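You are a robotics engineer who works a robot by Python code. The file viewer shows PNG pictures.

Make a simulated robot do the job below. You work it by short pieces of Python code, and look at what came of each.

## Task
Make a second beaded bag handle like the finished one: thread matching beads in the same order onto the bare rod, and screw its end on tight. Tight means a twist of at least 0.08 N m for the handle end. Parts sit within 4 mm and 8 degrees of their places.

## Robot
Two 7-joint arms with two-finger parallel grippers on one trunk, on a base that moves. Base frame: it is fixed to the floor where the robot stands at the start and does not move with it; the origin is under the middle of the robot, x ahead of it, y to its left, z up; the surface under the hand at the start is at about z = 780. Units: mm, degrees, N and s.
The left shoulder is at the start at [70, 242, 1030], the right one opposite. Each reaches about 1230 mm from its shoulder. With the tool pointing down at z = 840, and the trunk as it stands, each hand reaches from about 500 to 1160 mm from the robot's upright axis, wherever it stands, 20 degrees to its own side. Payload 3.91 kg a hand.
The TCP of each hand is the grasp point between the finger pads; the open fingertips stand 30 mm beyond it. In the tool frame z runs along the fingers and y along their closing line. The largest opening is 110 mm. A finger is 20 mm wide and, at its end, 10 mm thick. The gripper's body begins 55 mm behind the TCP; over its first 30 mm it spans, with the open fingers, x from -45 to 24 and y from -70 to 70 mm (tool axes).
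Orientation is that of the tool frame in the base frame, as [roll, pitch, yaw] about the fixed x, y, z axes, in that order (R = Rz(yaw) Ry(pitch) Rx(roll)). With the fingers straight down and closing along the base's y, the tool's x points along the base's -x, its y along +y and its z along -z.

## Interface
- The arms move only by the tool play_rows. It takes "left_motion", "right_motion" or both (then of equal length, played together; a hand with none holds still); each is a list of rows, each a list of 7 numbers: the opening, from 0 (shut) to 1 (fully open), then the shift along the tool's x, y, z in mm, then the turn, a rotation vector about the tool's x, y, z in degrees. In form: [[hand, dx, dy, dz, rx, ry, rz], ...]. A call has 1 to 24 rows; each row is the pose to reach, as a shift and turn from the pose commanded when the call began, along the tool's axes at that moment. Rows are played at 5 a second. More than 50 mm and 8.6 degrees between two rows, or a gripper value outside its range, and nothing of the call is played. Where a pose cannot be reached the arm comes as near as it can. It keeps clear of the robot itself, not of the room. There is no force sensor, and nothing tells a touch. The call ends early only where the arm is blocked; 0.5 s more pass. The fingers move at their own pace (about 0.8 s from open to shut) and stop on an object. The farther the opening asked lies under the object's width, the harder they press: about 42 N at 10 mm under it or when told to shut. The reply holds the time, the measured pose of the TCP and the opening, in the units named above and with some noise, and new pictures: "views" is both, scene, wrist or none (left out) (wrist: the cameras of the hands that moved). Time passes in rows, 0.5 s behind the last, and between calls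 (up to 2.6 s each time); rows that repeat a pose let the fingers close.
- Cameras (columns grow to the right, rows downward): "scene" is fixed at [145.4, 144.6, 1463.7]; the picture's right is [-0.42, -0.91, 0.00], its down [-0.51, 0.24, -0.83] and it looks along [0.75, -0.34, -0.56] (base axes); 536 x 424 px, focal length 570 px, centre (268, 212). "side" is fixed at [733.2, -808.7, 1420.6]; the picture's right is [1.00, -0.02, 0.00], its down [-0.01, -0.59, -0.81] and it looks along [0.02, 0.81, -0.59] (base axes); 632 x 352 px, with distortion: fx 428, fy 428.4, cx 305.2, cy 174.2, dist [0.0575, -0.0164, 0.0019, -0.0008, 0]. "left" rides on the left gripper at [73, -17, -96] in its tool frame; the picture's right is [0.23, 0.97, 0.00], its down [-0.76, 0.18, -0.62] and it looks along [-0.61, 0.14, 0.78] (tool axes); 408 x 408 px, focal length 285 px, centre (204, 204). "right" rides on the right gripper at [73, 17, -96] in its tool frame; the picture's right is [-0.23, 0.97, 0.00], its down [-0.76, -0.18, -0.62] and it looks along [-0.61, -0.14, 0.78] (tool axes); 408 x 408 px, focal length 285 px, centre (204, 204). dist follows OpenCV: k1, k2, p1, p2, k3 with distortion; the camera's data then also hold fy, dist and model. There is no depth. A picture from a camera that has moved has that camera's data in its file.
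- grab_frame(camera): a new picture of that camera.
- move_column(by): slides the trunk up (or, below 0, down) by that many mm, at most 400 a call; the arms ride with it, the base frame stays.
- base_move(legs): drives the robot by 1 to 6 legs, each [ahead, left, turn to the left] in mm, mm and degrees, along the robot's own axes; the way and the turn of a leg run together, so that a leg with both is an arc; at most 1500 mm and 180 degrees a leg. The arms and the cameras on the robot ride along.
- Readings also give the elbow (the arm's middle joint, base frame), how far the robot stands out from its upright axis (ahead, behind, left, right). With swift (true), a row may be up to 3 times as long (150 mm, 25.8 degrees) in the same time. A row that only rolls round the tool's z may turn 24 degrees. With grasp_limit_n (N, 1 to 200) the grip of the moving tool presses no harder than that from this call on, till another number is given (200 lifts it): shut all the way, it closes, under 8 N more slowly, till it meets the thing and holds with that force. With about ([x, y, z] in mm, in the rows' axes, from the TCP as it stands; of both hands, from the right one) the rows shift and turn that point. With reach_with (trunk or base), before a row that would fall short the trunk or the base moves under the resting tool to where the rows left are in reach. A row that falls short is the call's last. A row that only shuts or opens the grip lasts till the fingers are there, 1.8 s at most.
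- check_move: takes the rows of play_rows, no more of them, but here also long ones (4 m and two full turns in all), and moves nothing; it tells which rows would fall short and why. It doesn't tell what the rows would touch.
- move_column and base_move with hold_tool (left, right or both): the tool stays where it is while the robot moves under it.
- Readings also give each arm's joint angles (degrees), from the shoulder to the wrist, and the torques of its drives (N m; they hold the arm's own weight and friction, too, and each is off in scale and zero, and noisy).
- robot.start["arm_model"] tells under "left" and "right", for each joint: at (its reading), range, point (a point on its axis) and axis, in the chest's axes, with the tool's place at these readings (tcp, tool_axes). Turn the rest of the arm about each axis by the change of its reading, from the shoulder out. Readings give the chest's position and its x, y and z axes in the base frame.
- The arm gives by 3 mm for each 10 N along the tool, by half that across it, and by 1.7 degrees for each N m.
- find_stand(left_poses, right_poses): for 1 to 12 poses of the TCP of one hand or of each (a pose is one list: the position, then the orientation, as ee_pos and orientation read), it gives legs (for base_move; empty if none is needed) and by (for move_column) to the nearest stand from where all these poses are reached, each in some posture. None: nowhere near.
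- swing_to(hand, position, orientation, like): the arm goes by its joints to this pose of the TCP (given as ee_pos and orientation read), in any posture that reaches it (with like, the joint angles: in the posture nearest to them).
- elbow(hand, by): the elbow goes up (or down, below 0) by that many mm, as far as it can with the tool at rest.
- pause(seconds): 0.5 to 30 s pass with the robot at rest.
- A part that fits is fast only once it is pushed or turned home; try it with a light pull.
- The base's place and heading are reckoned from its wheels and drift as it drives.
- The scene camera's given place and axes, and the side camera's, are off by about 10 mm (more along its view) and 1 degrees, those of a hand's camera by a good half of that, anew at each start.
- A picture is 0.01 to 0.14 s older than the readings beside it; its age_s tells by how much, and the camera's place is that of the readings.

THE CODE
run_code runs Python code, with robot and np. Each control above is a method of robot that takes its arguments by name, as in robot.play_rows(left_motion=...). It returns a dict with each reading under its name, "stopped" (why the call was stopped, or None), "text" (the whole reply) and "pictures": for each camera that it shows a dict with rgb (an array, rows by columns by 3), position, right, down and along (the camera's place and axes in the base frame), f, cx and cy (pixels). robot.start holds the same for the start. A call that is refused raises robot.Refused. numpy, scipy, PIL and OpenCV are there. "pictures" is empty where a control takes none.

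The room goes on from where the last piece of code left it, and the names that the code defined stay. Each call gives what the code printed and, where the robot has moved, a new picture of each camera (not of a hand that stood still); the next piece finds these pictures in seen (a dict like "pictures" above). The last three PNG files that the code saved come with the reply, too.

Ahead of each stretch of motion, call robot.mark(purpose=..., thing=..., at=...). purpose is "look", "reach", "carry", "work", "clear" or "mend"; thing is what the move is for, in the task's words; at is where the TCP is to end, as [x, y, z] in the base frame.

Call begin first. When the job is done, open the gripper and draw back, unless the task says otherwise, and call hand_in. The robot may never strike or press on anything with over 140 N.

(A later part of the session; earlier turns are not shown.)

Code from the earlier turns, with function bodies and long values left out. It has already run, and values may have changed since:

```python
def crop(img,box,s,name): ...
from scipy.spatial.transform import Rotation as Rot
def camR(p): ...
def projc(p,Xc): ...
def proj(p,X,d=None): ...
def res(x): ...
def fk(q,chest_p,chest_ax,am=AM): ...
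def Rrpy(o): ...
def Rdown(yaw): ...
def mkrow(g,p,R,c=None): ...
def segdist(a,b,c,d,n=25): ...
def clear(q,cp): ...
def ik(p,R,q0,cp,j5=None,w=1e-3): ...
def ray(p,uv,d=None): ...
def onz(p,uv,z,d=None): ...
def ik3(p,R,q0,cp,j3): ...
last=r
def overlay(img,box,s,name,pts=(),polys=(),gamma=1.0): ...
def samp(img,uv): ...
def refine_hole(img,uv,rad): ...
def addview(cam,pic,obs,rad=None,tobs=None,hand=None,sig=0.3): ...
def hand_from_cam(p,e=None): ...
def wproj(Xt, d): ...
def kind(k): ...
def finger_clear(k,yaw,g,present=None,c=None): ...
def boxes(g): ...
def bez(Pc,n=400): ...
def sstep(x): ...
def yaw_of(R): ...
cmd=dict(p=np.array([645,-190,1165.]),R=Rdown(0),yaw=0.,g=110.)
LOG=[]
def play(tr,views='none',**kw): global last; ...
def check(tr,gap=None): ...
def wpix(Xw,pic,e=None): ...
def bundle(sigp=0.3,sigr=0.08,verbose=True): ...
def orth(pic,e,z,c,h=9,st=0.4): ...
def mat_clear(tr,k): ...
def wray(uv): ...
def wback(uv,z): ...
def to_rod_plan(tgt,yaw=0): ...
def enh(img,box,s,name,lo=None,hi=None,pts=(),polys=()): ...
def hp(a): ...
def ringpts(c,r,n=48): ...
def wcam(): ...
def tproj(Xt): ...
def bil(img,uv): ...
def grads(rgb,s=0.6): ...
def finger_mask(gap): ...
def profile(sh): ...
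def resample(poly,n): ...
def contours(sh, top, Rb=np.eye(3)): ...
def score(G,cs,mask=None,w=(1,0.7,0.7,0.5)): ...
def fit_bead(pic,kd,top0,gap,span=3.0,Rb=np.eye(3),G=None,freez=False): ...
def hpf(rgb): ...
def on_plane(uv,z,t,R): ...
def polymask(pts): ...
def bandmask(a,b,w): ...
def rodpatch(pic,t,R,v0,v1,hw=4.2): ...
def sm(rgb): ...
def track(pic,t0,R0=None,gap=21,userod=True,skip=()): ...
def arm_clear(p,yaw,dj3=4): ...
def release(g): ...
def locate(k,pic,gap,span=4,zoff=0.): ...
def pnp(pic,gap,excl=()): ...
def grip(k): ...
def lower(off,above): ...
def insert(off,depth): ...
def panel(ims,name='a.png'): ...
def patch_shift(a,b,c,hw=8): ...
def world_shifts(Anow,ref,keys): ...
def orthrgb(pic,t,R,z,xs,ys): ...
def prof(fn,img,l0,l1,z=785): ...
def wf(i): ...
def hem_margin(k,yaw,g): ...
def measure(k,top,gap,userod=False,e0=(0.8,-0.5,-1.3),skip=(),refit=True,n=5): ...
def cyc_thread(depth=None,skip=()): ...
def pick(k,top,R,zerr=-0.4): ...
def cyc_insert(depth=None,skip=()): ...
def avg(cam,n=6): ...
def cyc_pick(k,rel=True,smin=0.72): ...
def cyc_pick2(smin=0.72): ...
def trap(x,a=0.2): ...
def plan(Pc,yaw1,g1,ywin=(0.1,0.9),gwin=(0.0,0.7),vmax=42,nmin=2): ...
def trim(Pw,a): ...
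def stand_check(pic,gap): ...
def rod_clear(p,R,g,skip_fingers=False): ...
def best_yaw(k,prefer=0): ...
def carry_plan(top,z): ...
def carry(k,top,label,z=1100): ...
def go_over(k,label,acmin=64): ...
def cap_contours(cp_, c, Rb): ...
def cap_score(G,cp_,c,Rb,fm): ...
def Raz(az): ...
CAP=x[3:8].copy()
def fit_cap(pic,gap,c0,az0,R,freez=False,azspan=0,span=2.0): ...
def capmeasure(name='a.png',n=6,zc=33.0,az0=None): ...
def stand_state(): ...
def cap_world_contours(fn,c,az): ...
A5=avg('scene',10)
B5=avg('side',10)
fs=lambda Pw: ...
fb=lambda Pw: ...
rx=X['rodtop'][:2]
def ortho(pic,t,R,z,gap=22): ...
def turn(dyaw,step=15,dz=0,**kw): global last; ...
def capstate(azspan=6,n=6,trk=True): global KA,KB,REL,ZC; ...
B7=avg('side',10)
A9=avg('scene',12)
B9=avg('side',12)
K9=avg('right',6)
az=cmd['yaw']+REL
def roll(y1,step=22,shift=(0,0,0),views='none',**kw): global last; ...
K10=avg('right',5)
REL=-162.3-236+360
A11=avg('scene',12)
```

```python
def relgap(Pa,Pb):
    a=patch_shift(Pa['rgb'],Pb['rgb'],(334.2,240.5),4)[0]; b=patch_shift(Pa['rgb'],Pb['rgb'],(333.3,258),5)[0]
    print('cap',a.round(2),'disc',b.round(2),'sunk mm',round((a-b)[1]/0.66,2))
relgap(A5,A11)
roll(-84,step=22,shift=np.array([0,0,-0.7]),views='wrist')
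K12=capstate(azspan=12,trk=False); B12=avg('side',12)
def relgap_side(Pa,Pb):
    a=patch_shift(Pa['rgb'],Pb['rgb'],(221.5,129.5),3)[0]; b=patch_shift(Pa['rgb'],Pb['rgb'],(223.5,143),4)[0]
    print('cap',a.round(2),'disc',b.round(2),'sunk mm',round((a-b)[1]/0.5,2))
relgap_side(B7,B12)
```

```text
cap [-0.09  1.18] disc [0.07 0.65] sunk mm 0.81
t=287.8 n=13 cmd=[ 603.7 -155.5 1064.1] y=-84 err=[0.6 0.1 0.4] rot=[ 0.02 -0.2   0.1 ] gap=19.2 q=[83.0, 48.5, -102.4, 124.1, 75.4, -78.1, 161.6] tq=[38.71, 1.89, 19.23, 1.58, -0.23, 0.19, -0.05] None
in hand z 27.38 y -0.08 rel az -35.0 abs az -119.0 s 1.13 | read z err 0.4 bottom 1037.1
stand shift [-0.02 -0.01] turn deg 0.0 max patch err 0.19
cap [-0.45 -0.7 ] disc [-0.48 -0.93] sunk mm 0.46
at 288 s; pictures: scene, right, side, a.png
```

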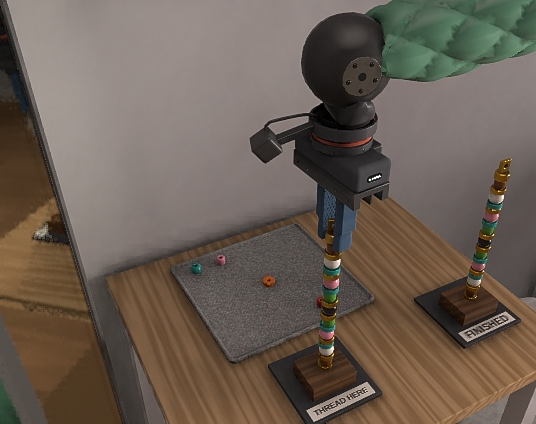

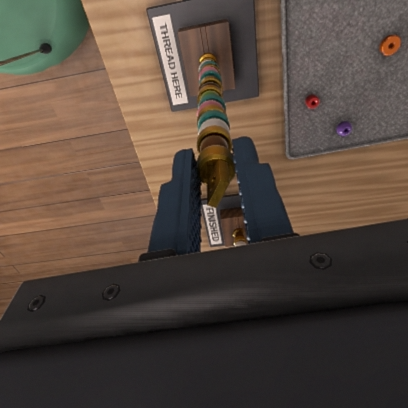

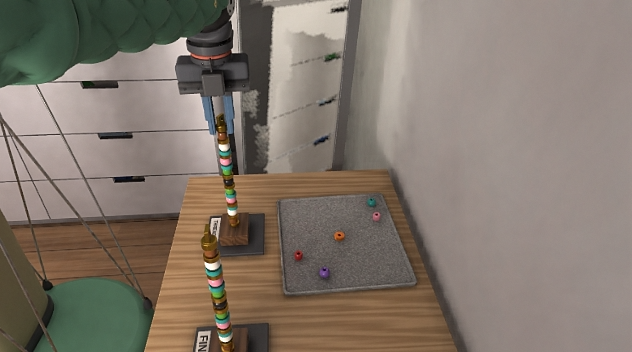

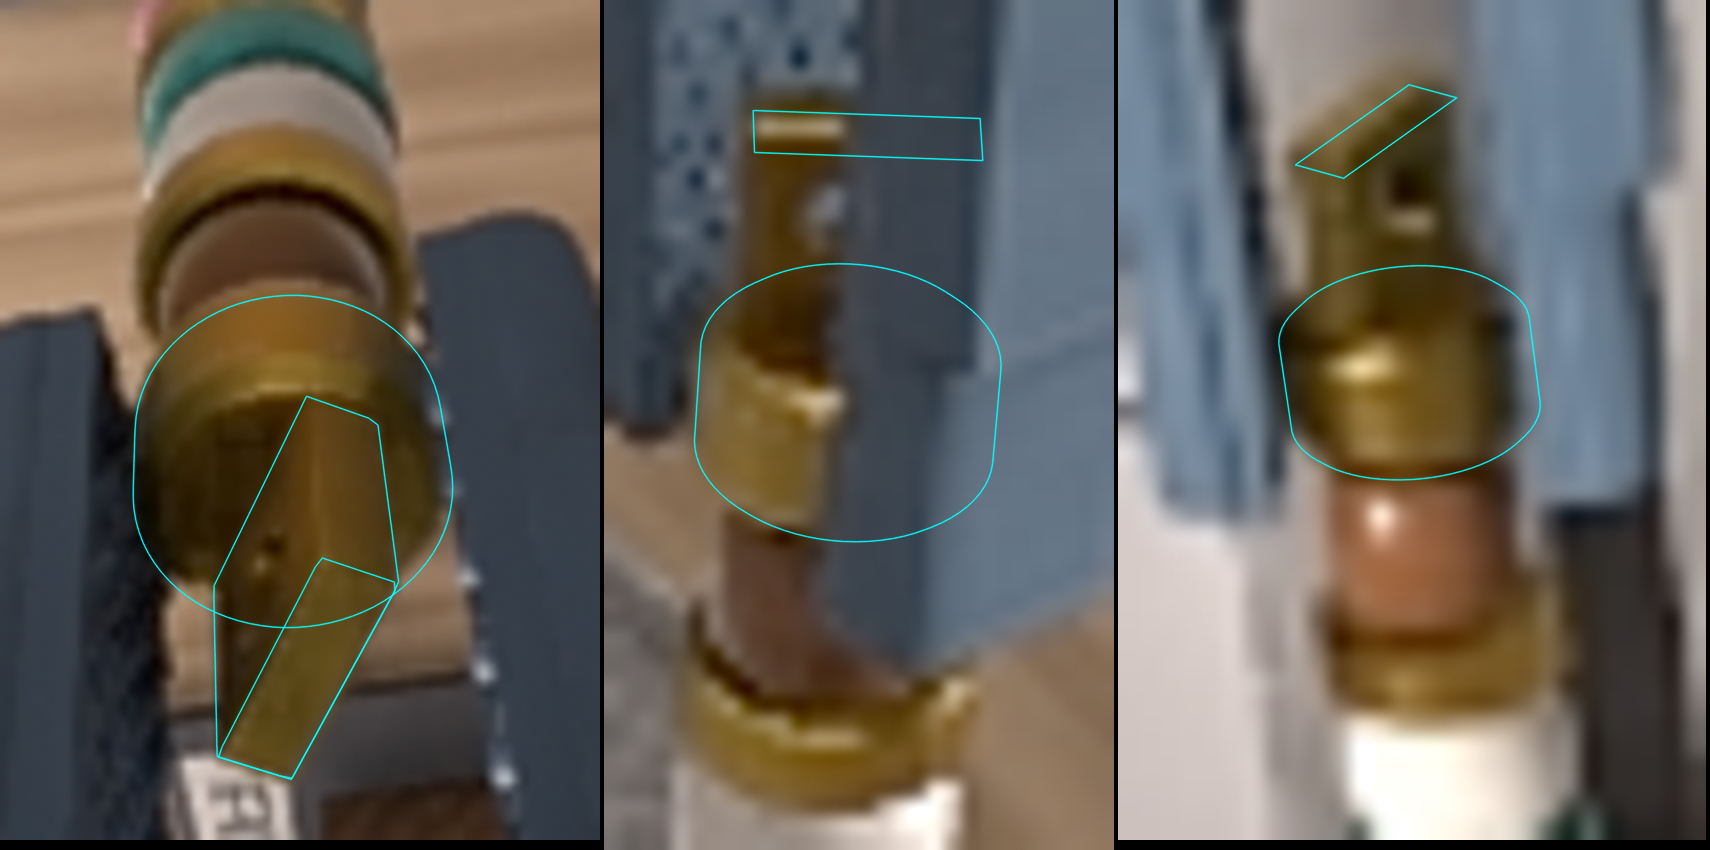

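```python
def sendrows(rows,y1,shift,g,**kw):
    global last
    r=robot.play_rows(right_motion=rows,views='wrist',**kw); last=r
    cmd.update(yaw=float(y1),R=Rdown(y1),p=cmd['p']+shift,g=float(g)); LOG.append((dict(cmd),{k:v for k,v in r.items() if k!='pictures'}))
    print(f"t={r['time']} n={len(rows)} cmd={cmd['p'].round(2)} y={y1} err={(np.array(r['right_ee_pos'])-cmd['p']).round(1)} gap={r['right_finger_gap']} q={r['right_joint angles']} tq={r['right_joint torques']} {r['stopped']}")
    if r['stopped'] or 'short' in r['text']: print(r['text']); raise RuntimeError('stopped')
def prof_(d,step=22):
    n=int(np.ceil(abs(d)/step*1.18)); return d*trap(np.arange(1,n+1)/n,0.13)
def windback(y1=236,drop=0.,z=None,N=4.5):
    global REL
    a=prof_(y1-cmd['yaw']); dz=cmd['p'][2]-(z if z is not None else cmd['p'][2]-drop); g=32/110
    rows=([[0,0,0,drop,0,0,0]] if drop else [])+[[g,0,0,drop,0,0,0],[g,0,0,dz,0,0,float(-a[0]/2)]]+[[g,0,0,dz,0,0,float(-v)] for v in a]+[[0,0,0,dz,0,0,float(-a[-1])]]
    REL=(REL+cmd['yaw']-y1+90)%180-90
    sendrows(rows,y1,np.array([0,0,-dz]),0,grasp_limit_n=N)
def stroke(y1=-84,dz0=0.5,dz1=2.0,step=22,**kw):
    a=prof_(y1-cmd['yaw'],step)
    rows=[[0,0,0,dz0,0,0,float(-a[0]/2)]]+[[0,0,0,dz0,0,0,float(-v)] for v in a[:-1]]+[[0,0,0,dz1,0,0,float(-a[-1])]]
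    assert abs(a[-1]-a[-2])<8.4
    sendrows(rows,y1,np.array([0,0,-dz1]),0,**kw)
def lifted():
    d=patch_shift(A9['rgb'],KA['rgb'],fs([*rx,835])[0],5)[0]; print('rod lifted by',round(-d[1]/0.5,1))
lifted()
windback(drop=1.5,z=1064.2)
ZC=27.5
Kk=capstate(azspan=8,trk=False); lifted()
stroke()
K13=capstate(azspan=12,trk=False); lifted(); B13=avg('side',12); relgap_side(B7,B13); relgap_side(B12,B13)
```

```text
rod lifted by 1.9
t=294.3 n=22 cmd=[ 603.7 -155.5 1064.2] y=236 err=[0.5 0.5 0.2] gap=19.4 q=[98.7, 44.0, -121.2, 124.0, 80.3, -65.8, -155.3] tq=[39.17, -3.66, 16.67, -0.28, -0.18, 0.13, 0.0] None
in hand z 28.54 y -0.29 rel az 7.9 abs az 243.9 s 1.15 | read z err 0.0 bottom 1035.7
stand shift [-0.02 -0.01] turn deg 0.02 max patch err 0.18
rod lifted by -0.0
t=298.5 n=19 cmd=[ 603.7 -155.5 1062.2] y=-84 err=[ 0.3 -0.7  0. ] gap=19.3 q=[83.5, 48.5, -102.7, 124.1, 75.9, -77.9, 161.7] tq=[37.72, 1.23, 17.95, 1.89, -0.09, 0.14, -0.06] None
in hand z 27.97 y -0.25 rel az 14.0 abs az -70.0 s 1.18 | read z err -0.6 bottom 1033.6
stand shift [-0.01 -0.02] turn deg 0.01 max patch err 0.18
rod lifted by 0.0
cap [-0.33  0.44] disc [-0.29 -0.09] sunk mm 1.06
cap [0.14 1.15] disc [0.18 0.82] sunk mm 0.65
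at 299 s; pictures: scene, side, a.png
```

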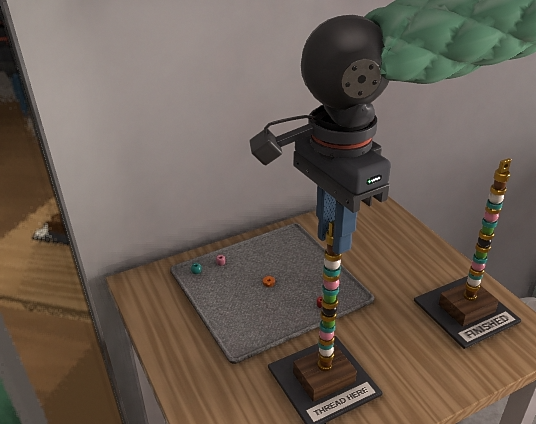

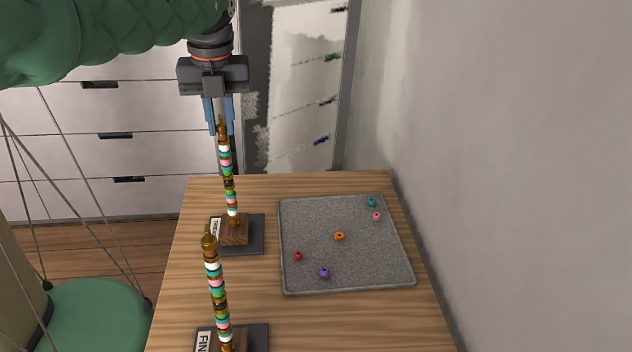

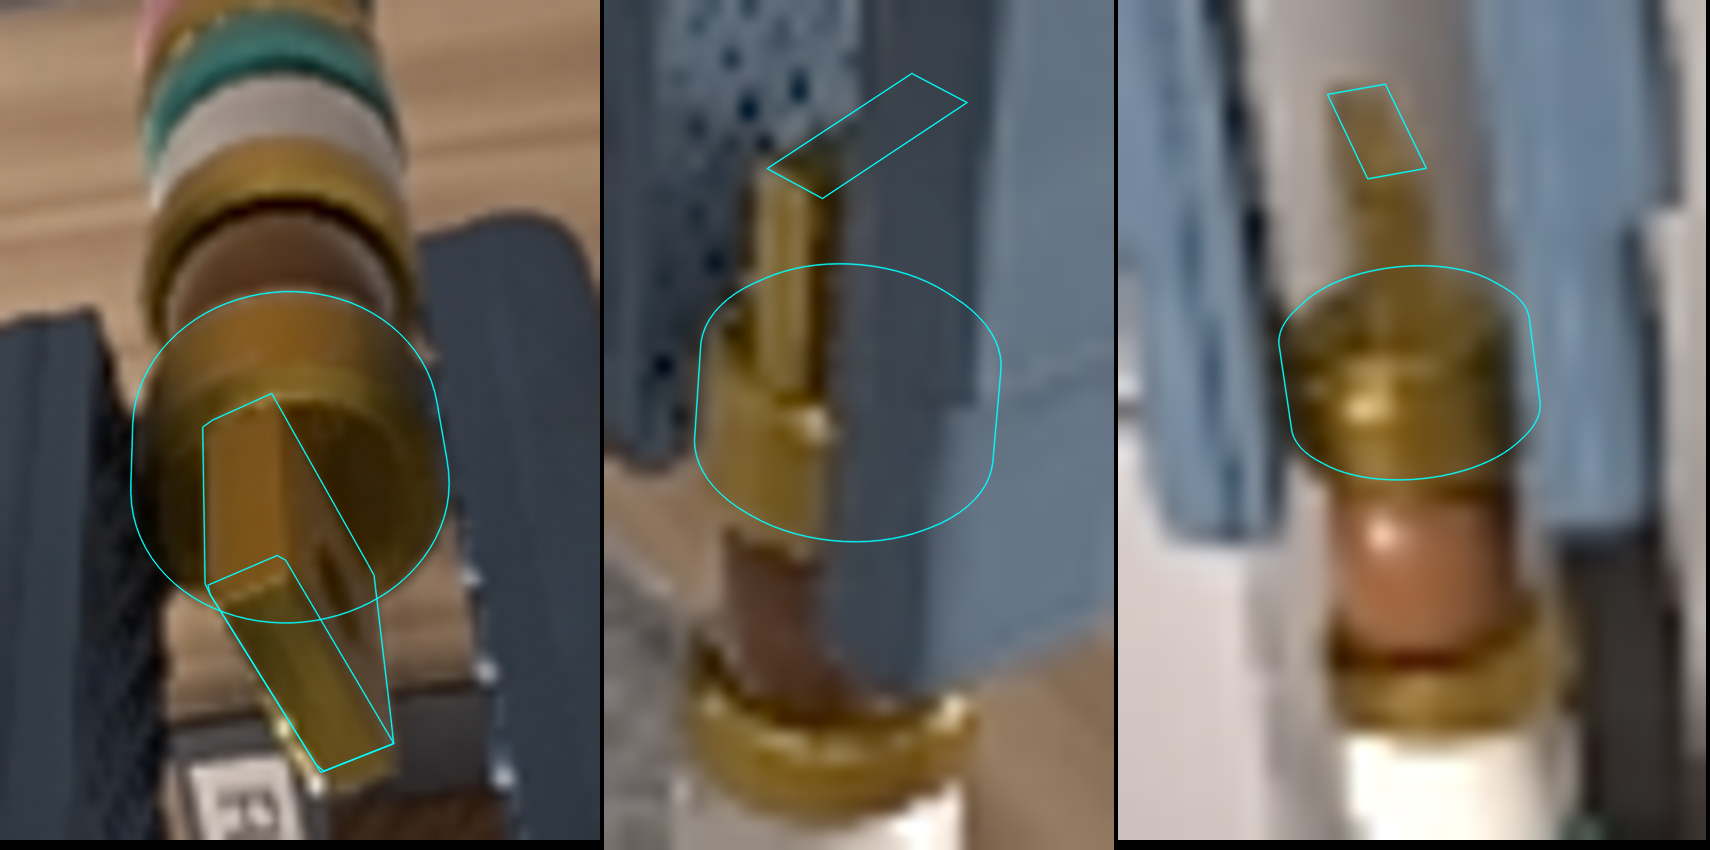

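```python
CAP[0]=9.9; CAP[4]=27.7
def one(z,azs=90):
    global ZC
    windback(240,z=z); ZC=z-1035.5
    capstate(azspan=8,trk=False,n=3); r0=REL
    stroke(-86)
    K=capstate(azspan=azs,trk=False); lifted(); Bx=avg('side',12); relgap_side(B7,Bx); print('slip',round((REL-r0+90)%180-90,1)); return K,Bx
K14,B14=one(1063.8)
```

```text
t=304.7 n=21 cmd=[ 603.7 -155.5 1063.8] y=240 err=[-0.2  0.6  1.2] gap=19.7 q=[98.8, 44.0, -121.5, 124.1, 80.0, -65.3, -159.4] tq=[39.95, -2.25, 17.4, 0.07, -0.16, 0.1, 0.04] None
in hand z 28.91 y -0.24 rel az 49.1 abs az 289.1 s 1.27 | read z err 0.4 bottom 1035.3
stand shift [-0.01 -0.01] turn deg 0.02 max patch err 0.19
t=309.0 n=19 cmd=[ 603.7 -155.5 1061.8] y=-86 err=[-0.4  2.   0.3] gap=19.6 q=[81.4, 48.5, -101.0, 123.8, 74.8, -78.9, 163.6] tq=[37.42, 2.1, 18.36, 2.11, -0.11, 0.22, 0.05] None
in hand z 27.12 y -0.18 rel az 51.9 abs az -34.1 s 1.00 | read z err -0.3 bottom 1034.4
stand shift [-0.02 -0.  ] turn deg 0.01 max patch err 0.1
rod lifted by 0.1
cap [0.04 1.25] disc [-0.11 -0.13] sunk mm 2.76
slip 2.8
at 309 s; pictures: scene, side, a.png
```

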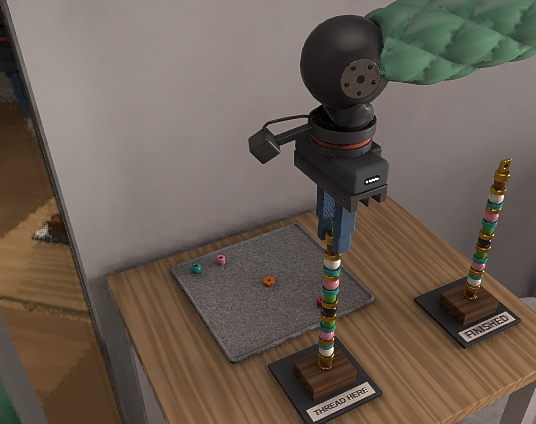

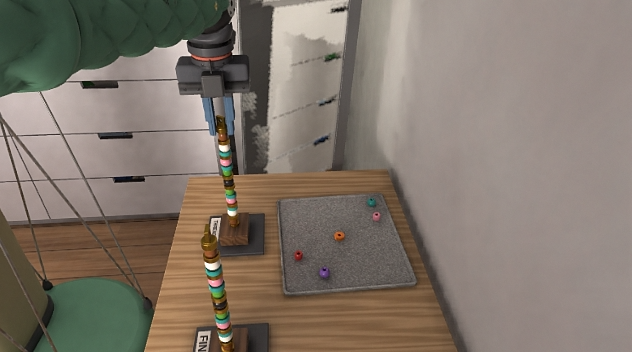

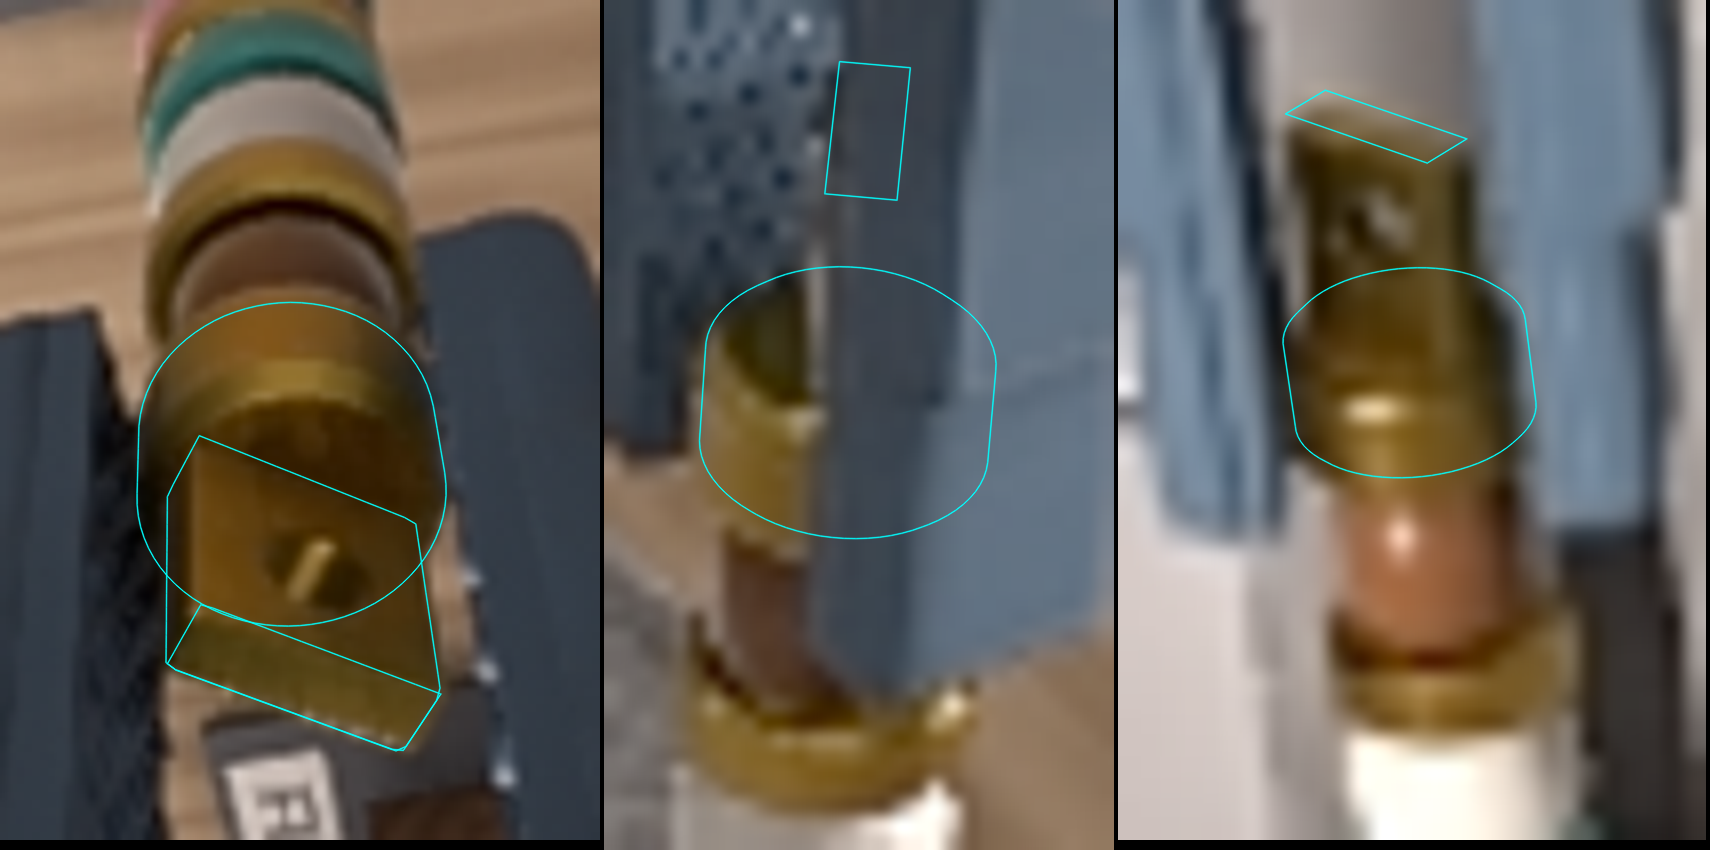

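```python
robot.mark(purpose="work", thing="handle end: screw it on", at=[603.7,-155.5,1061.2])
K,Bx=one(1063.2)
```

```text
t=315.4 n=21 cmd=[ 603.7 -155.5 1063.2] y=240 err=[ 0.9  0.2 -0.9] gap=19.7 q=[98.2, 43.9, -121.4, 123.8, 79.6, -65.5, -159.5] tq=[39.77, -2.02, 16.65, 0.34, -0.17, 0.15, 0.04] None
in hand z 28.76 y 0.10 rel az 89.6 abs az 329.6 s 1.31 | read z err -0.3 bottom 1034.2
stand shift [-0.02 -0.01] turn deg 0.02 max patch err 0.12
t=319.6 n=19 cmd=[ 603.7 -155.5 1061.2] y=-86 err=[ 1.  -1.1  2. ] gap=19.7 q=[80.0, 48.7, -99.6, 123.7, 74.5, -79.6, 163.3] tq=[35.97, 2.93, 16.51, 1.53, -0.01, 0.24, 0.02] None
in hand z 28.65 y -0.11 rel az 59.8 abs az -26.2 s 1.02 | read z err 2.3 bottom 1034.8
stand shift [-0.03  0.01] turn deg -0.01 max patch err 0.1
rod lifted by 0.1
cap [-0.05  0.83] disc [-0.19 -0.05] sunk mm 1.76
slip -29.9
at 320 s; pictures: scene, side, a.png
```

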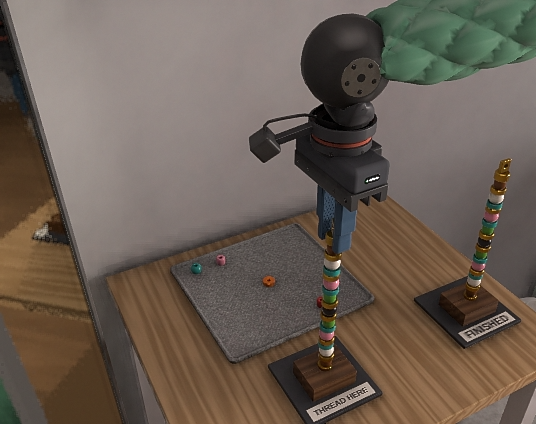

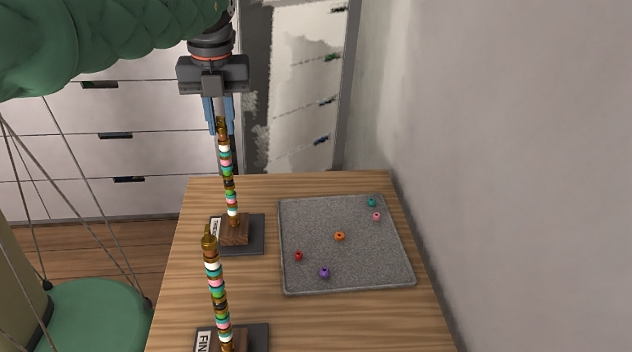

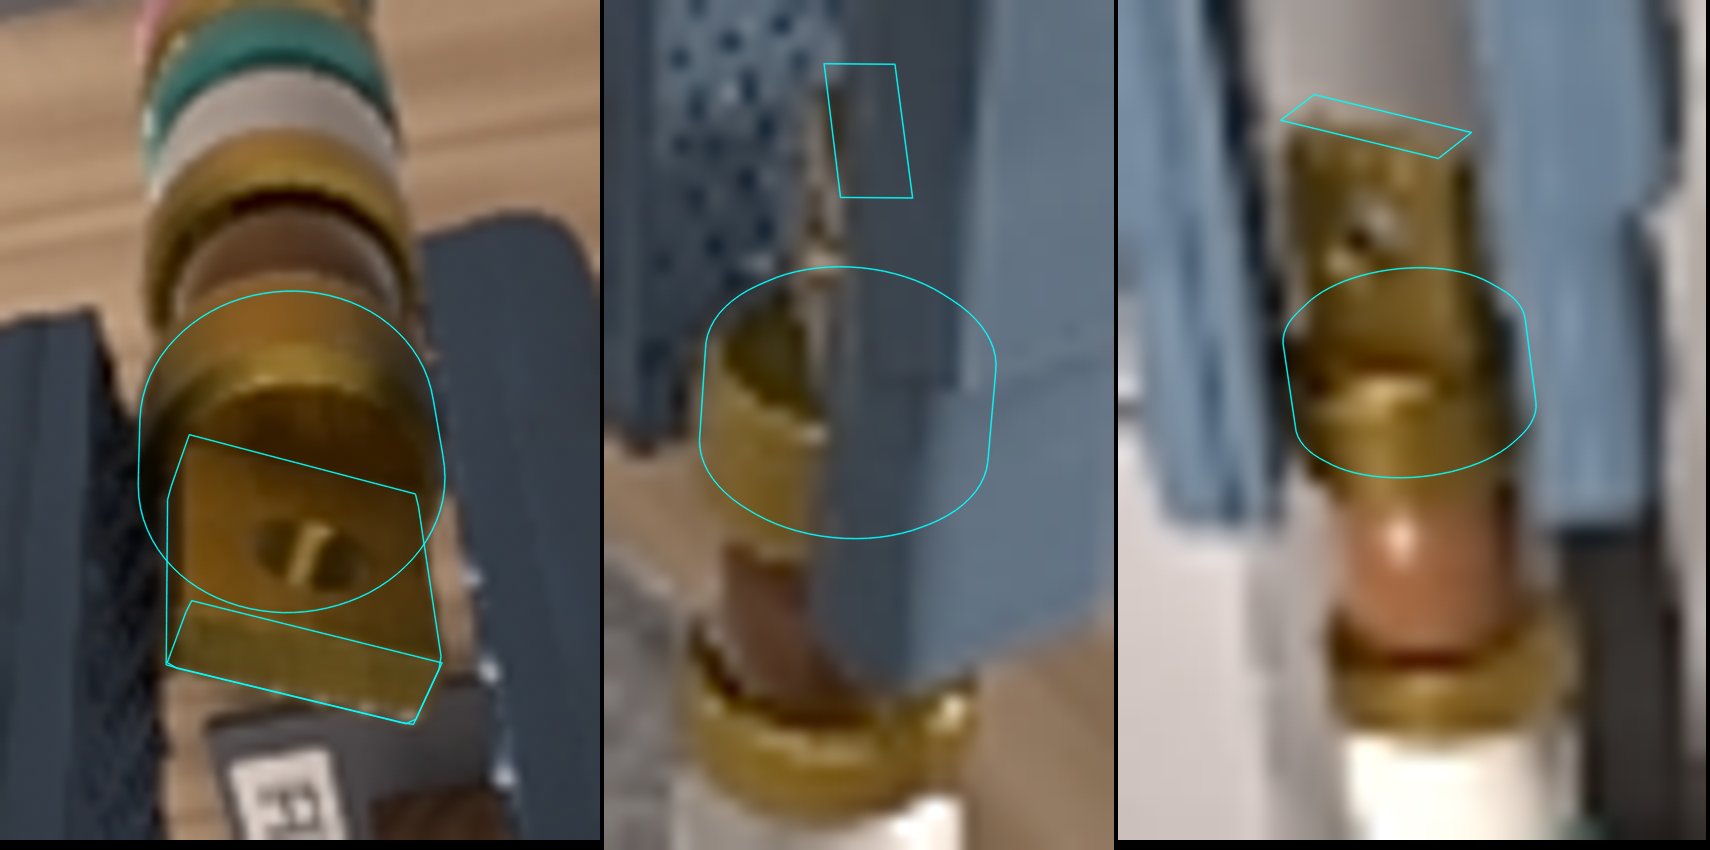

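```python
pics=[k for k,v in globals().items() if isinstance(v,dict) and 'rgb' in v]
print(pics)
for k in pics:
    if k[0]=='B' and globals()[k]['rgb'].shape[1]==632:
        print(k,end=' ')
        try: relgap_side(B7,globals()[k])
        except Exception as e: print(e)
for c,r in LOG[-12:]:
    print(r['time'],c['yaw'],r['right_joint torques'][-1],r['right_finger_gap'],r['right_orientation'])
```

```text
['W2', 'W3', 'A', 'B', 'W4', 'G1', 'H1', 'H2', 'A2', 'B2', 'H3', 'A3', 'pic', 'P1', 'Q', 'Hh', 'An', 'T', 'Bn', 'C1', 'C2', 'C3', 'K1', 'K2', 'K3', 'K4', 'SREF', 'K5', 'A5', 'B5', 'KA', 'KB', 'K6', 'A6', 'B6', 'K7', 'A7', 'B7', 'K8', 'A8', 'B8', 'A9', 'B9', 'K9', 'K10', 'K11', 'A11', 'K12', 'B12', 'Kk', 'K13', 'B13', 'K14', 'B14', 'K', 'Bx']
B cap [-3.74  4.08] disc [ 2.78 14.66] sunk mm -21.16
B2 cap [-3.05 -7.82] disc [ 2.38 11.39] sunk mm -38.42
Bn cap [-1.89 -0.58] disc [ 0.02 -0.13] sunk mm -0.9
B5 cap [ 4.32 -0.75] disc [-0.31 -0.3 ] sunk mm -0.9
B6 cap [-1.41 -1.04] disc [-0.15 -0.05] sunk mm -1.97
B7 cap [0. 0.] disc [-0.  0.] sunk mm 0.0
B8 cap [-0.05 -0.85] disc [-0.33 -0.95] sunk mm 0.21
B9 cap [-0.4  -0.11] disc [-0.42 -0.18] sunk mm 0.15
B12 cap [-0.45 -0.7 ] disc [-0.48 -0.93] sunk mm 0.46
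B13 cap [-0.33  0.44] disc [-0.29 -0.09] sunk mm 1.06
B14 cap [0.04 1.25] disc [-0.11 -0.13] sunk mm 2.76
Bx cap [-0.05  0.83] disc [-0.19 -0.05] sunk mm 1.76
276.2 -84.0 0.03 19.6 [-179.8, -0.1, 96.3]
276.8 -84.0 0.03 32.7 [-179.7, -0.1, 96.3]
281.0 236.0 -0.02 32.7 [-179.8, 0.0, 55.9]
282.4 236.0 -0.03 19.4 [-179.9, 0.0, 55.9]
284.5 140.0 0.02 19.2 [-180.0, 0.0, -40.0]
287.8 -84.0 -0.05 19.2 [179.8, 0.0, 96.1]
294.3 236.0 0.0 19.4 [-180.0, 0.2, 55.8]
298.5 -84.0 -0.06 19.3 [-179.9, 0.0, 95.9]
304.7 240.0 0.04 19.7 [180.0, -0.1, 60.0]
309.0 -86.0 0.05 19.6 [-180.0, 0.1, 93.9]
315.4 240.0 0.04 19.7 [179.9, 0.1, 60.2]
319.6 -86.0 0.02 19.7 [-179.9, 0.0, 93.8]
at 320 s; pictures: none, as the robot has not moved
```

```python
B15=avg('side',16); A15=avg('scene',16); K15=avg('right',10)
panel([overlay(B_['rgb'],(208,110,238,155),16,None,gamma=0.8) for B_ in (B13,B14,B15)]+[overlay(B15['rgb'],(194,220,228,268),15,None,gamma=0.8)],'a.png')
panel([overlay(K_['rgb'],(180,100,255,215),7,None,gamma=0.8) for K_ in (K13,K14,K15)],'b.png')
panel([overlay(A15['rgb'],(315,213,355,273),15,None,gamma=0.7),overlay(A15['rgb'],(483,150,523,210),15,None,gamma=0.7)],'c.png')
```

```text
at 320 s; pictures: a.png, b.png, c.png
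```

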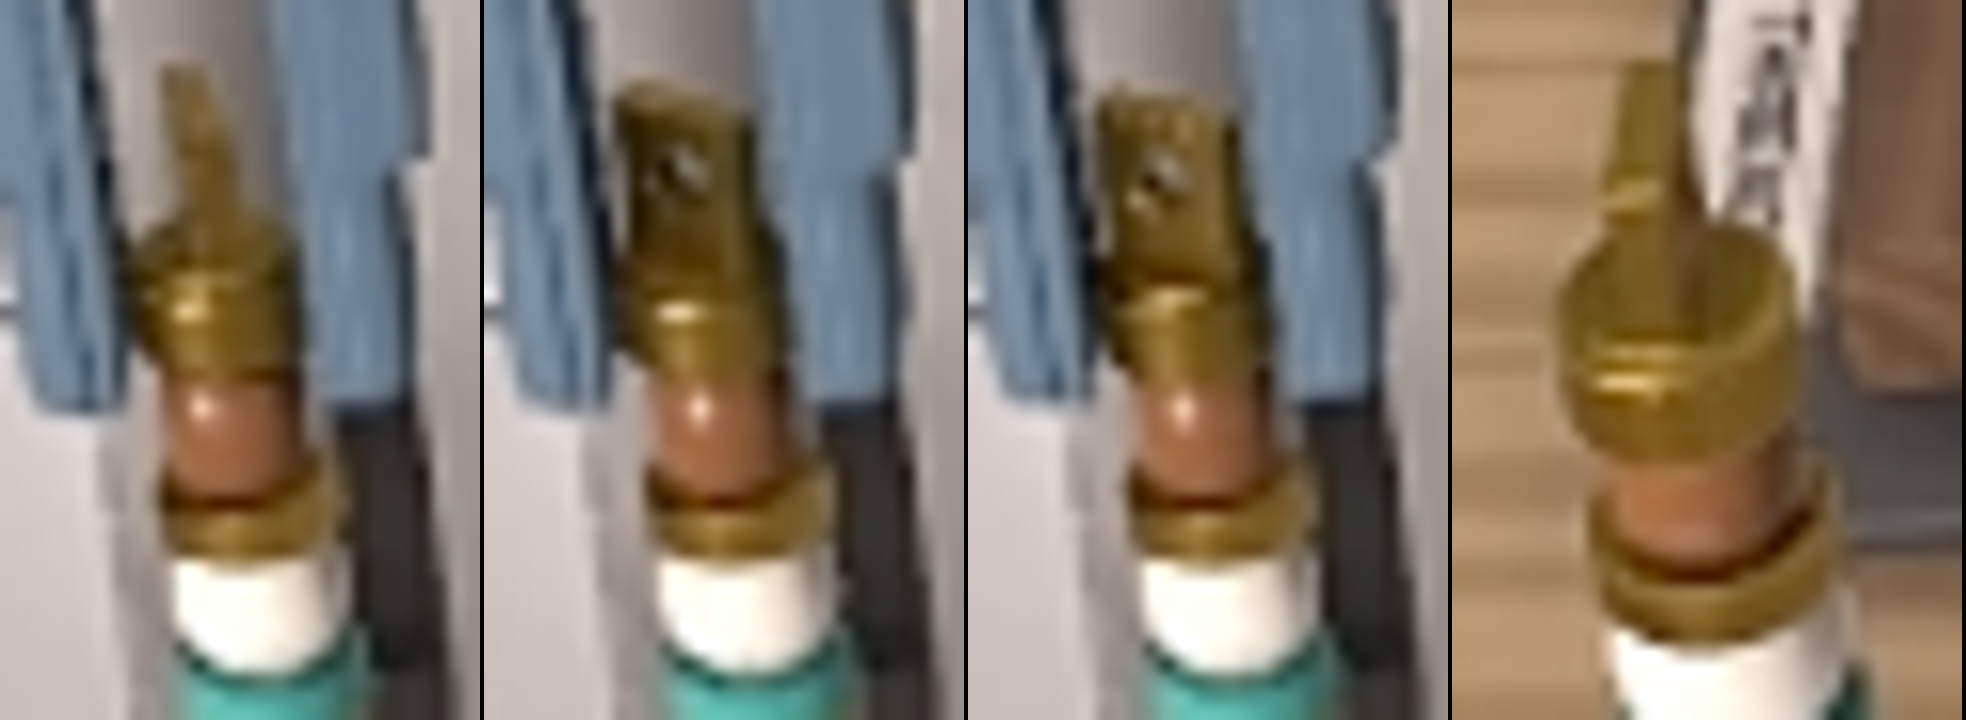

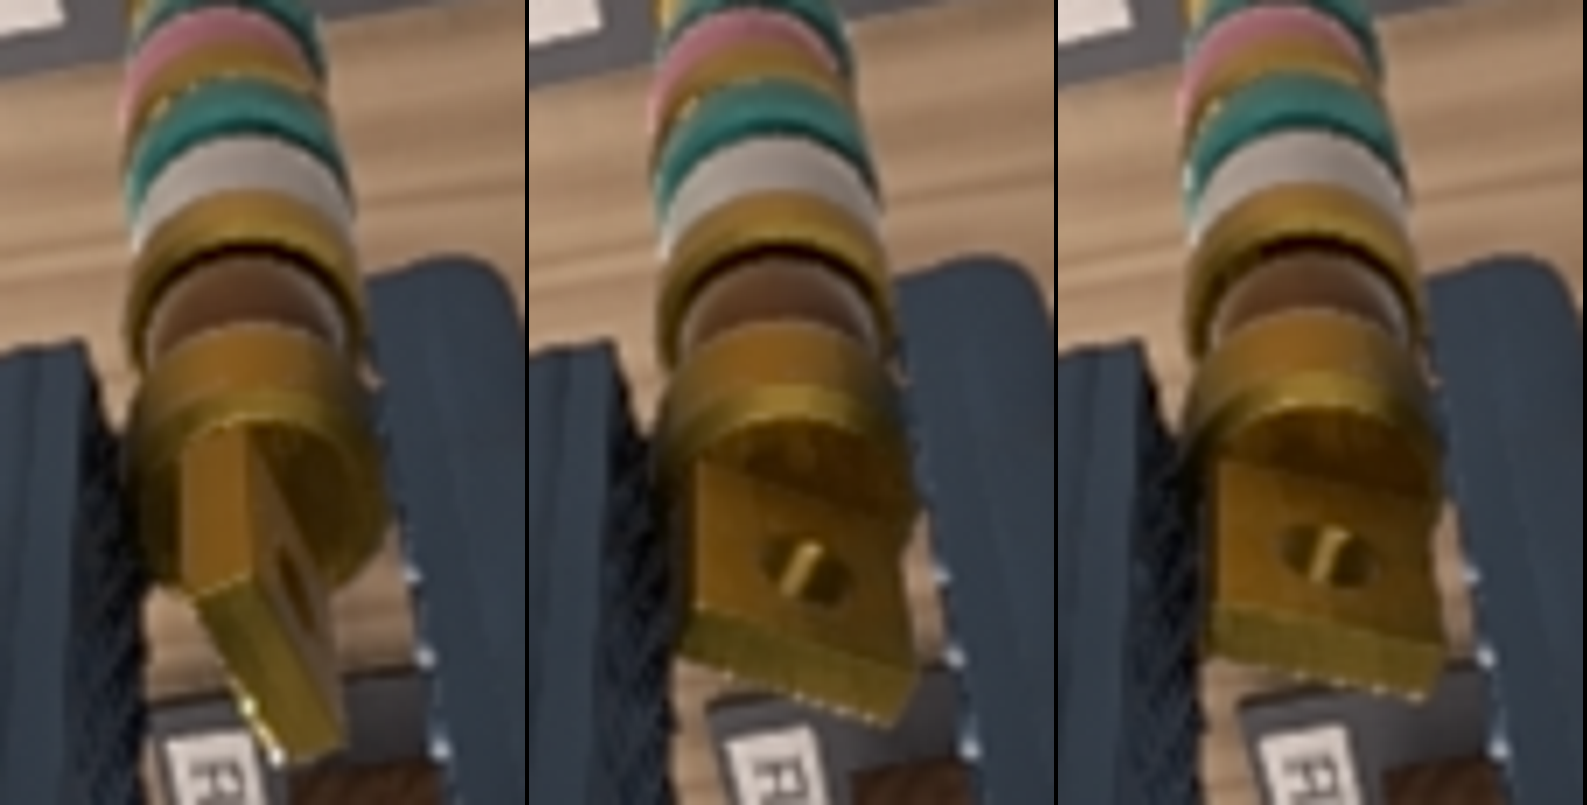

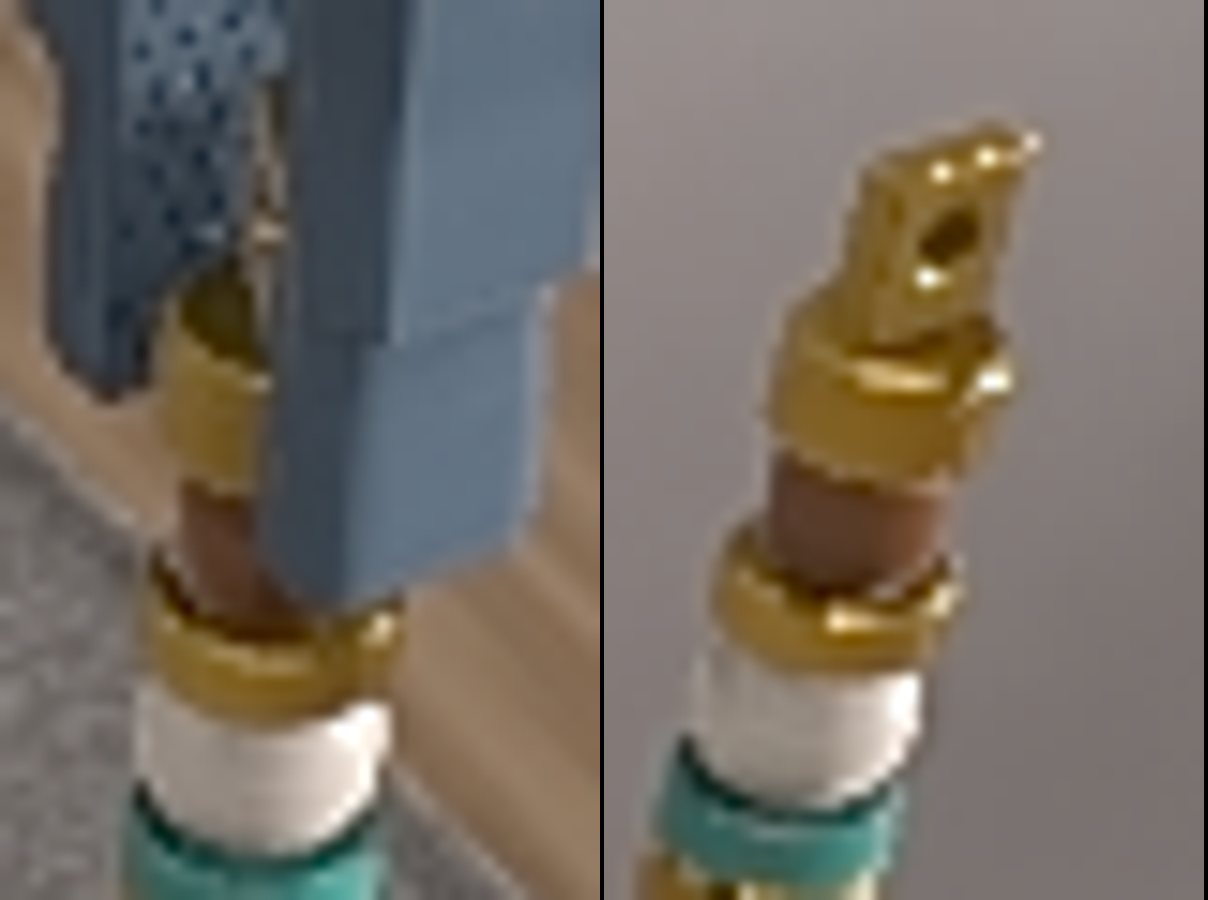

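```python
r=robot.grab_frame(camera='right'); print([k for k in r]); 
def tq7(n=60):
    T=[];Y=[];Q=[];t=[]
    for i in range(n):
        r=robot.grab_frame(camera='right')
        if 'right_joint torques' not in r: print('no readings'); return
        T.append(r['right_joint torques'][-1]); Y.append(r['right_orientation'][2]); Q.append(r['right_joint angles'][-1]); t.append(r['time'])
    T=np.array(T); print(f"J7 tq {T.mean():.3f} +- {T.std()/np.sqrt(n):.3f} (sd {T.std():.3f}) yaw {np.mean(Y):.2f} q7 {np.mean(Q):.2f} t {t[0]}..{t[-1]}"); return T
import time as _t; t0=_t.time(); T=tq7(30); print(T,_t.time()-t0)
```

```text
['stopped', 'text', 'taken', 'pictures']
no readings
None 0.24919390678405762
at 320 s; pictures: none, as the robot has not moved
```

```python
robot.mark(purpose="work", thing="handle end: screw it tight", at=[603.7,-155.5,1061.7])
windback(40,z=1062.2,N=15); ZC=27.7
K=capstate(azspan=8,trk=False,n=3); r0=REL
roll(5,step=12,shift=(0,0,-0.5),views='wrist')
K16=capstate(azspan=44,trk=False); lifted(); print('slip',round((REL-r0+90)%180-90,1))
```

```text
t=323.7 n=10 cmd=[ 603.7 -155.5 1062.2] y=40 err=[ 0.5 -1.3  0.5] gap=19.5 q=[88.1, 47.3, -109.5, 123.7, 76.4, -73.4, 38.6] tq=[37.83, 0.89, 17.24, 0.9, -0.08, 0.11, -0.06] None
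in hand z 28.43 y 0.03 rel az -61.1 abs az -21.1 s 1.08 | read z err 0.4 bottom 1034.2
stand shift [-0.02 -0.01] turn deg -0.0 max patch err 0.14
t=325.1 n=4 cmd=[ 603.7 -155.5 1061.7] y=5 err=[ 0.  -1.   1.3] rot=[0.08 0.21 0.2 ] gap=19.6 q=[85.9, 47.8, -106.6, 123.7, 76.1, -75.2, 72.9] tq=[36.83, 0.45, 17.46, 1.19, 0.01, 0.06, 0.05] None
in hand z 28.54 y -0.09 rel az -36.4 abs az -31.4 s 1.22 | read z err 1.2 bottom 1034.3
stand shift [-0.01 -0.01] turn deg -0.0 max patch err 0.18
rod lifted by 0.1
slip 24.7
at 325 s; pictures: scene, right, side, a.png
```

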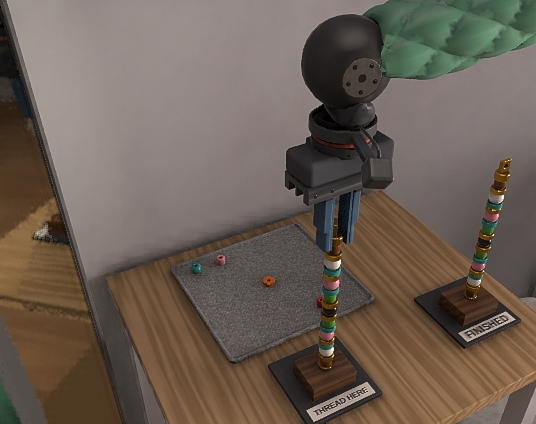

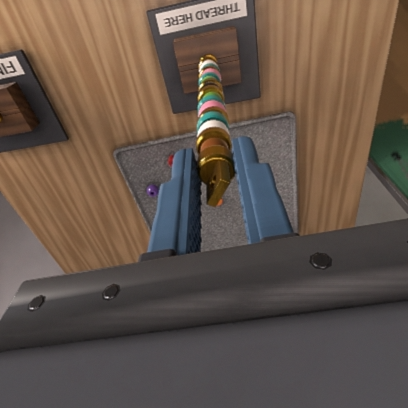

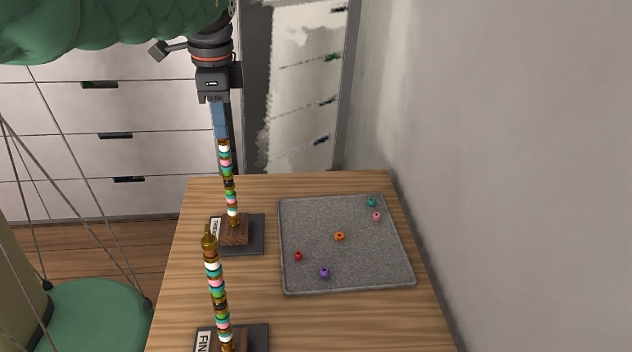

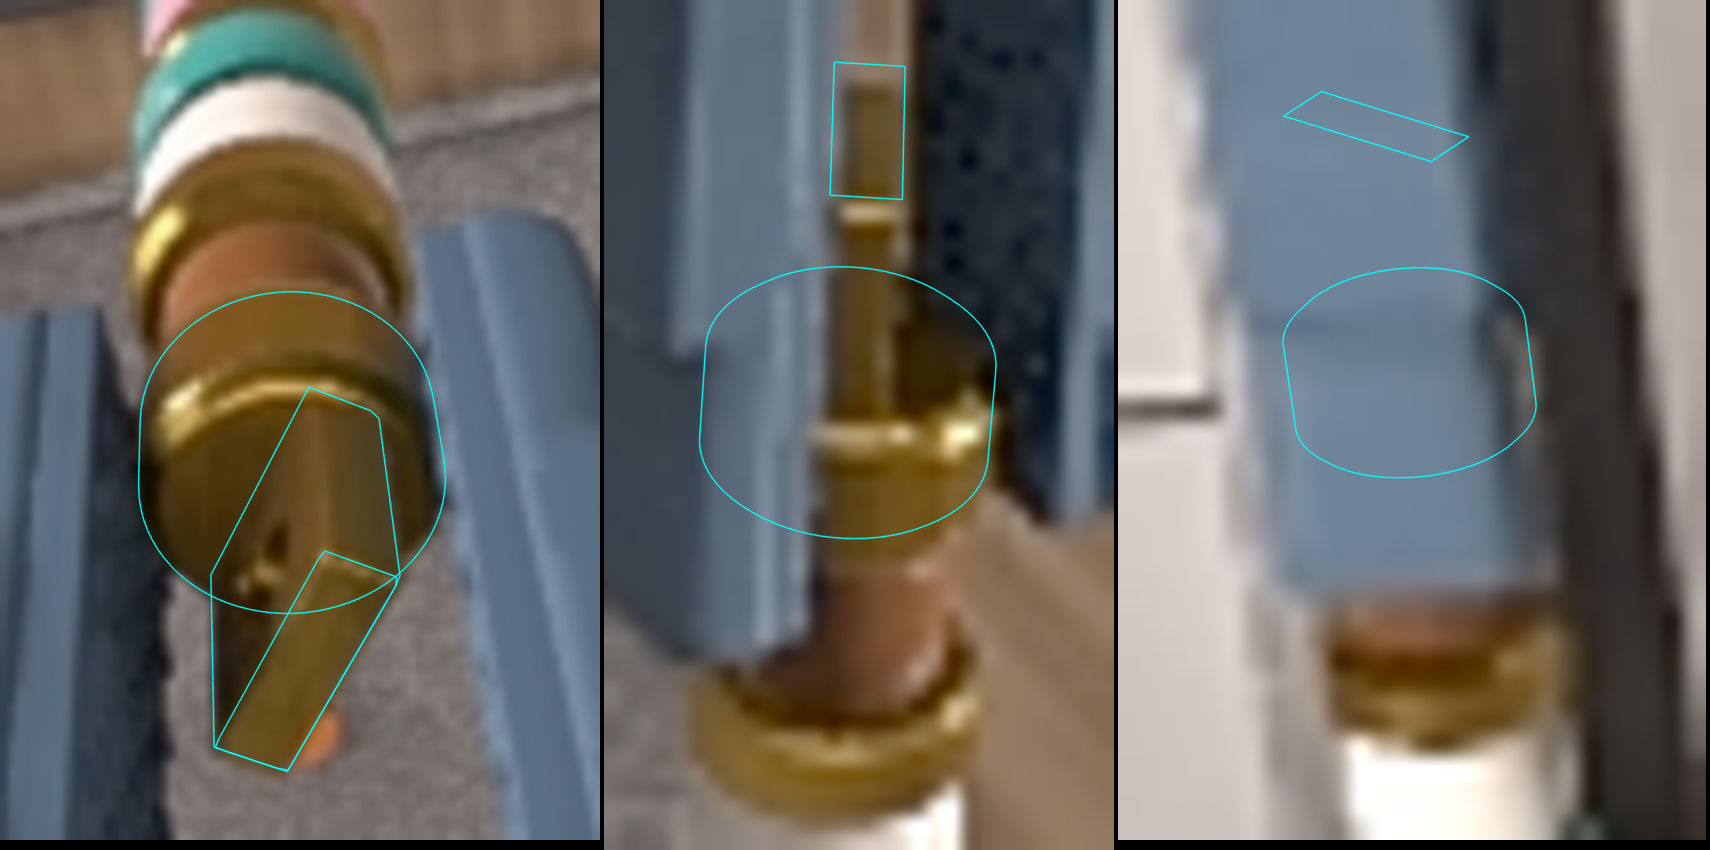

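```python
r0=REL
a=[1,4,10,16,22,25]
sendrows([[0,0,0,0,0,0,float(v)] for v in a],cmd['yaw']-25,np.zeros(3),0,grasp_limit_n=28)
print(last['right_orientation'])
K17=capstate(azspan=32,trk=False); lifted(); print('slip',round((REL-r0+90)%180-90,1))
```

```text
t=326.7 n=6 cmd=[ 603.7 -155.5 1061.7] y=-20.0 err=[-1.1  0.2  2.1] gap=18.9 q=[83.7, 48.0, -104.4, 123.5, 75.4, -76.6, 97.4] tq=[38.03, 1.75, 17.78, 1.33, -0.02, 0.13, 0.07] None
[-179.9, -0.2, 160.4]
in hand z 28.70 y -0.19 rel az -17.0 abs az -37.0 s 1.19 | read z err 0.8 bottom 1033.8
stand shift [-0.03 -0.01] turn deg -0.02 max patch err 0.11
rod lifted by 0.0
slip 19.4
at 327 s; pictures: scene, right, side, a.png
```

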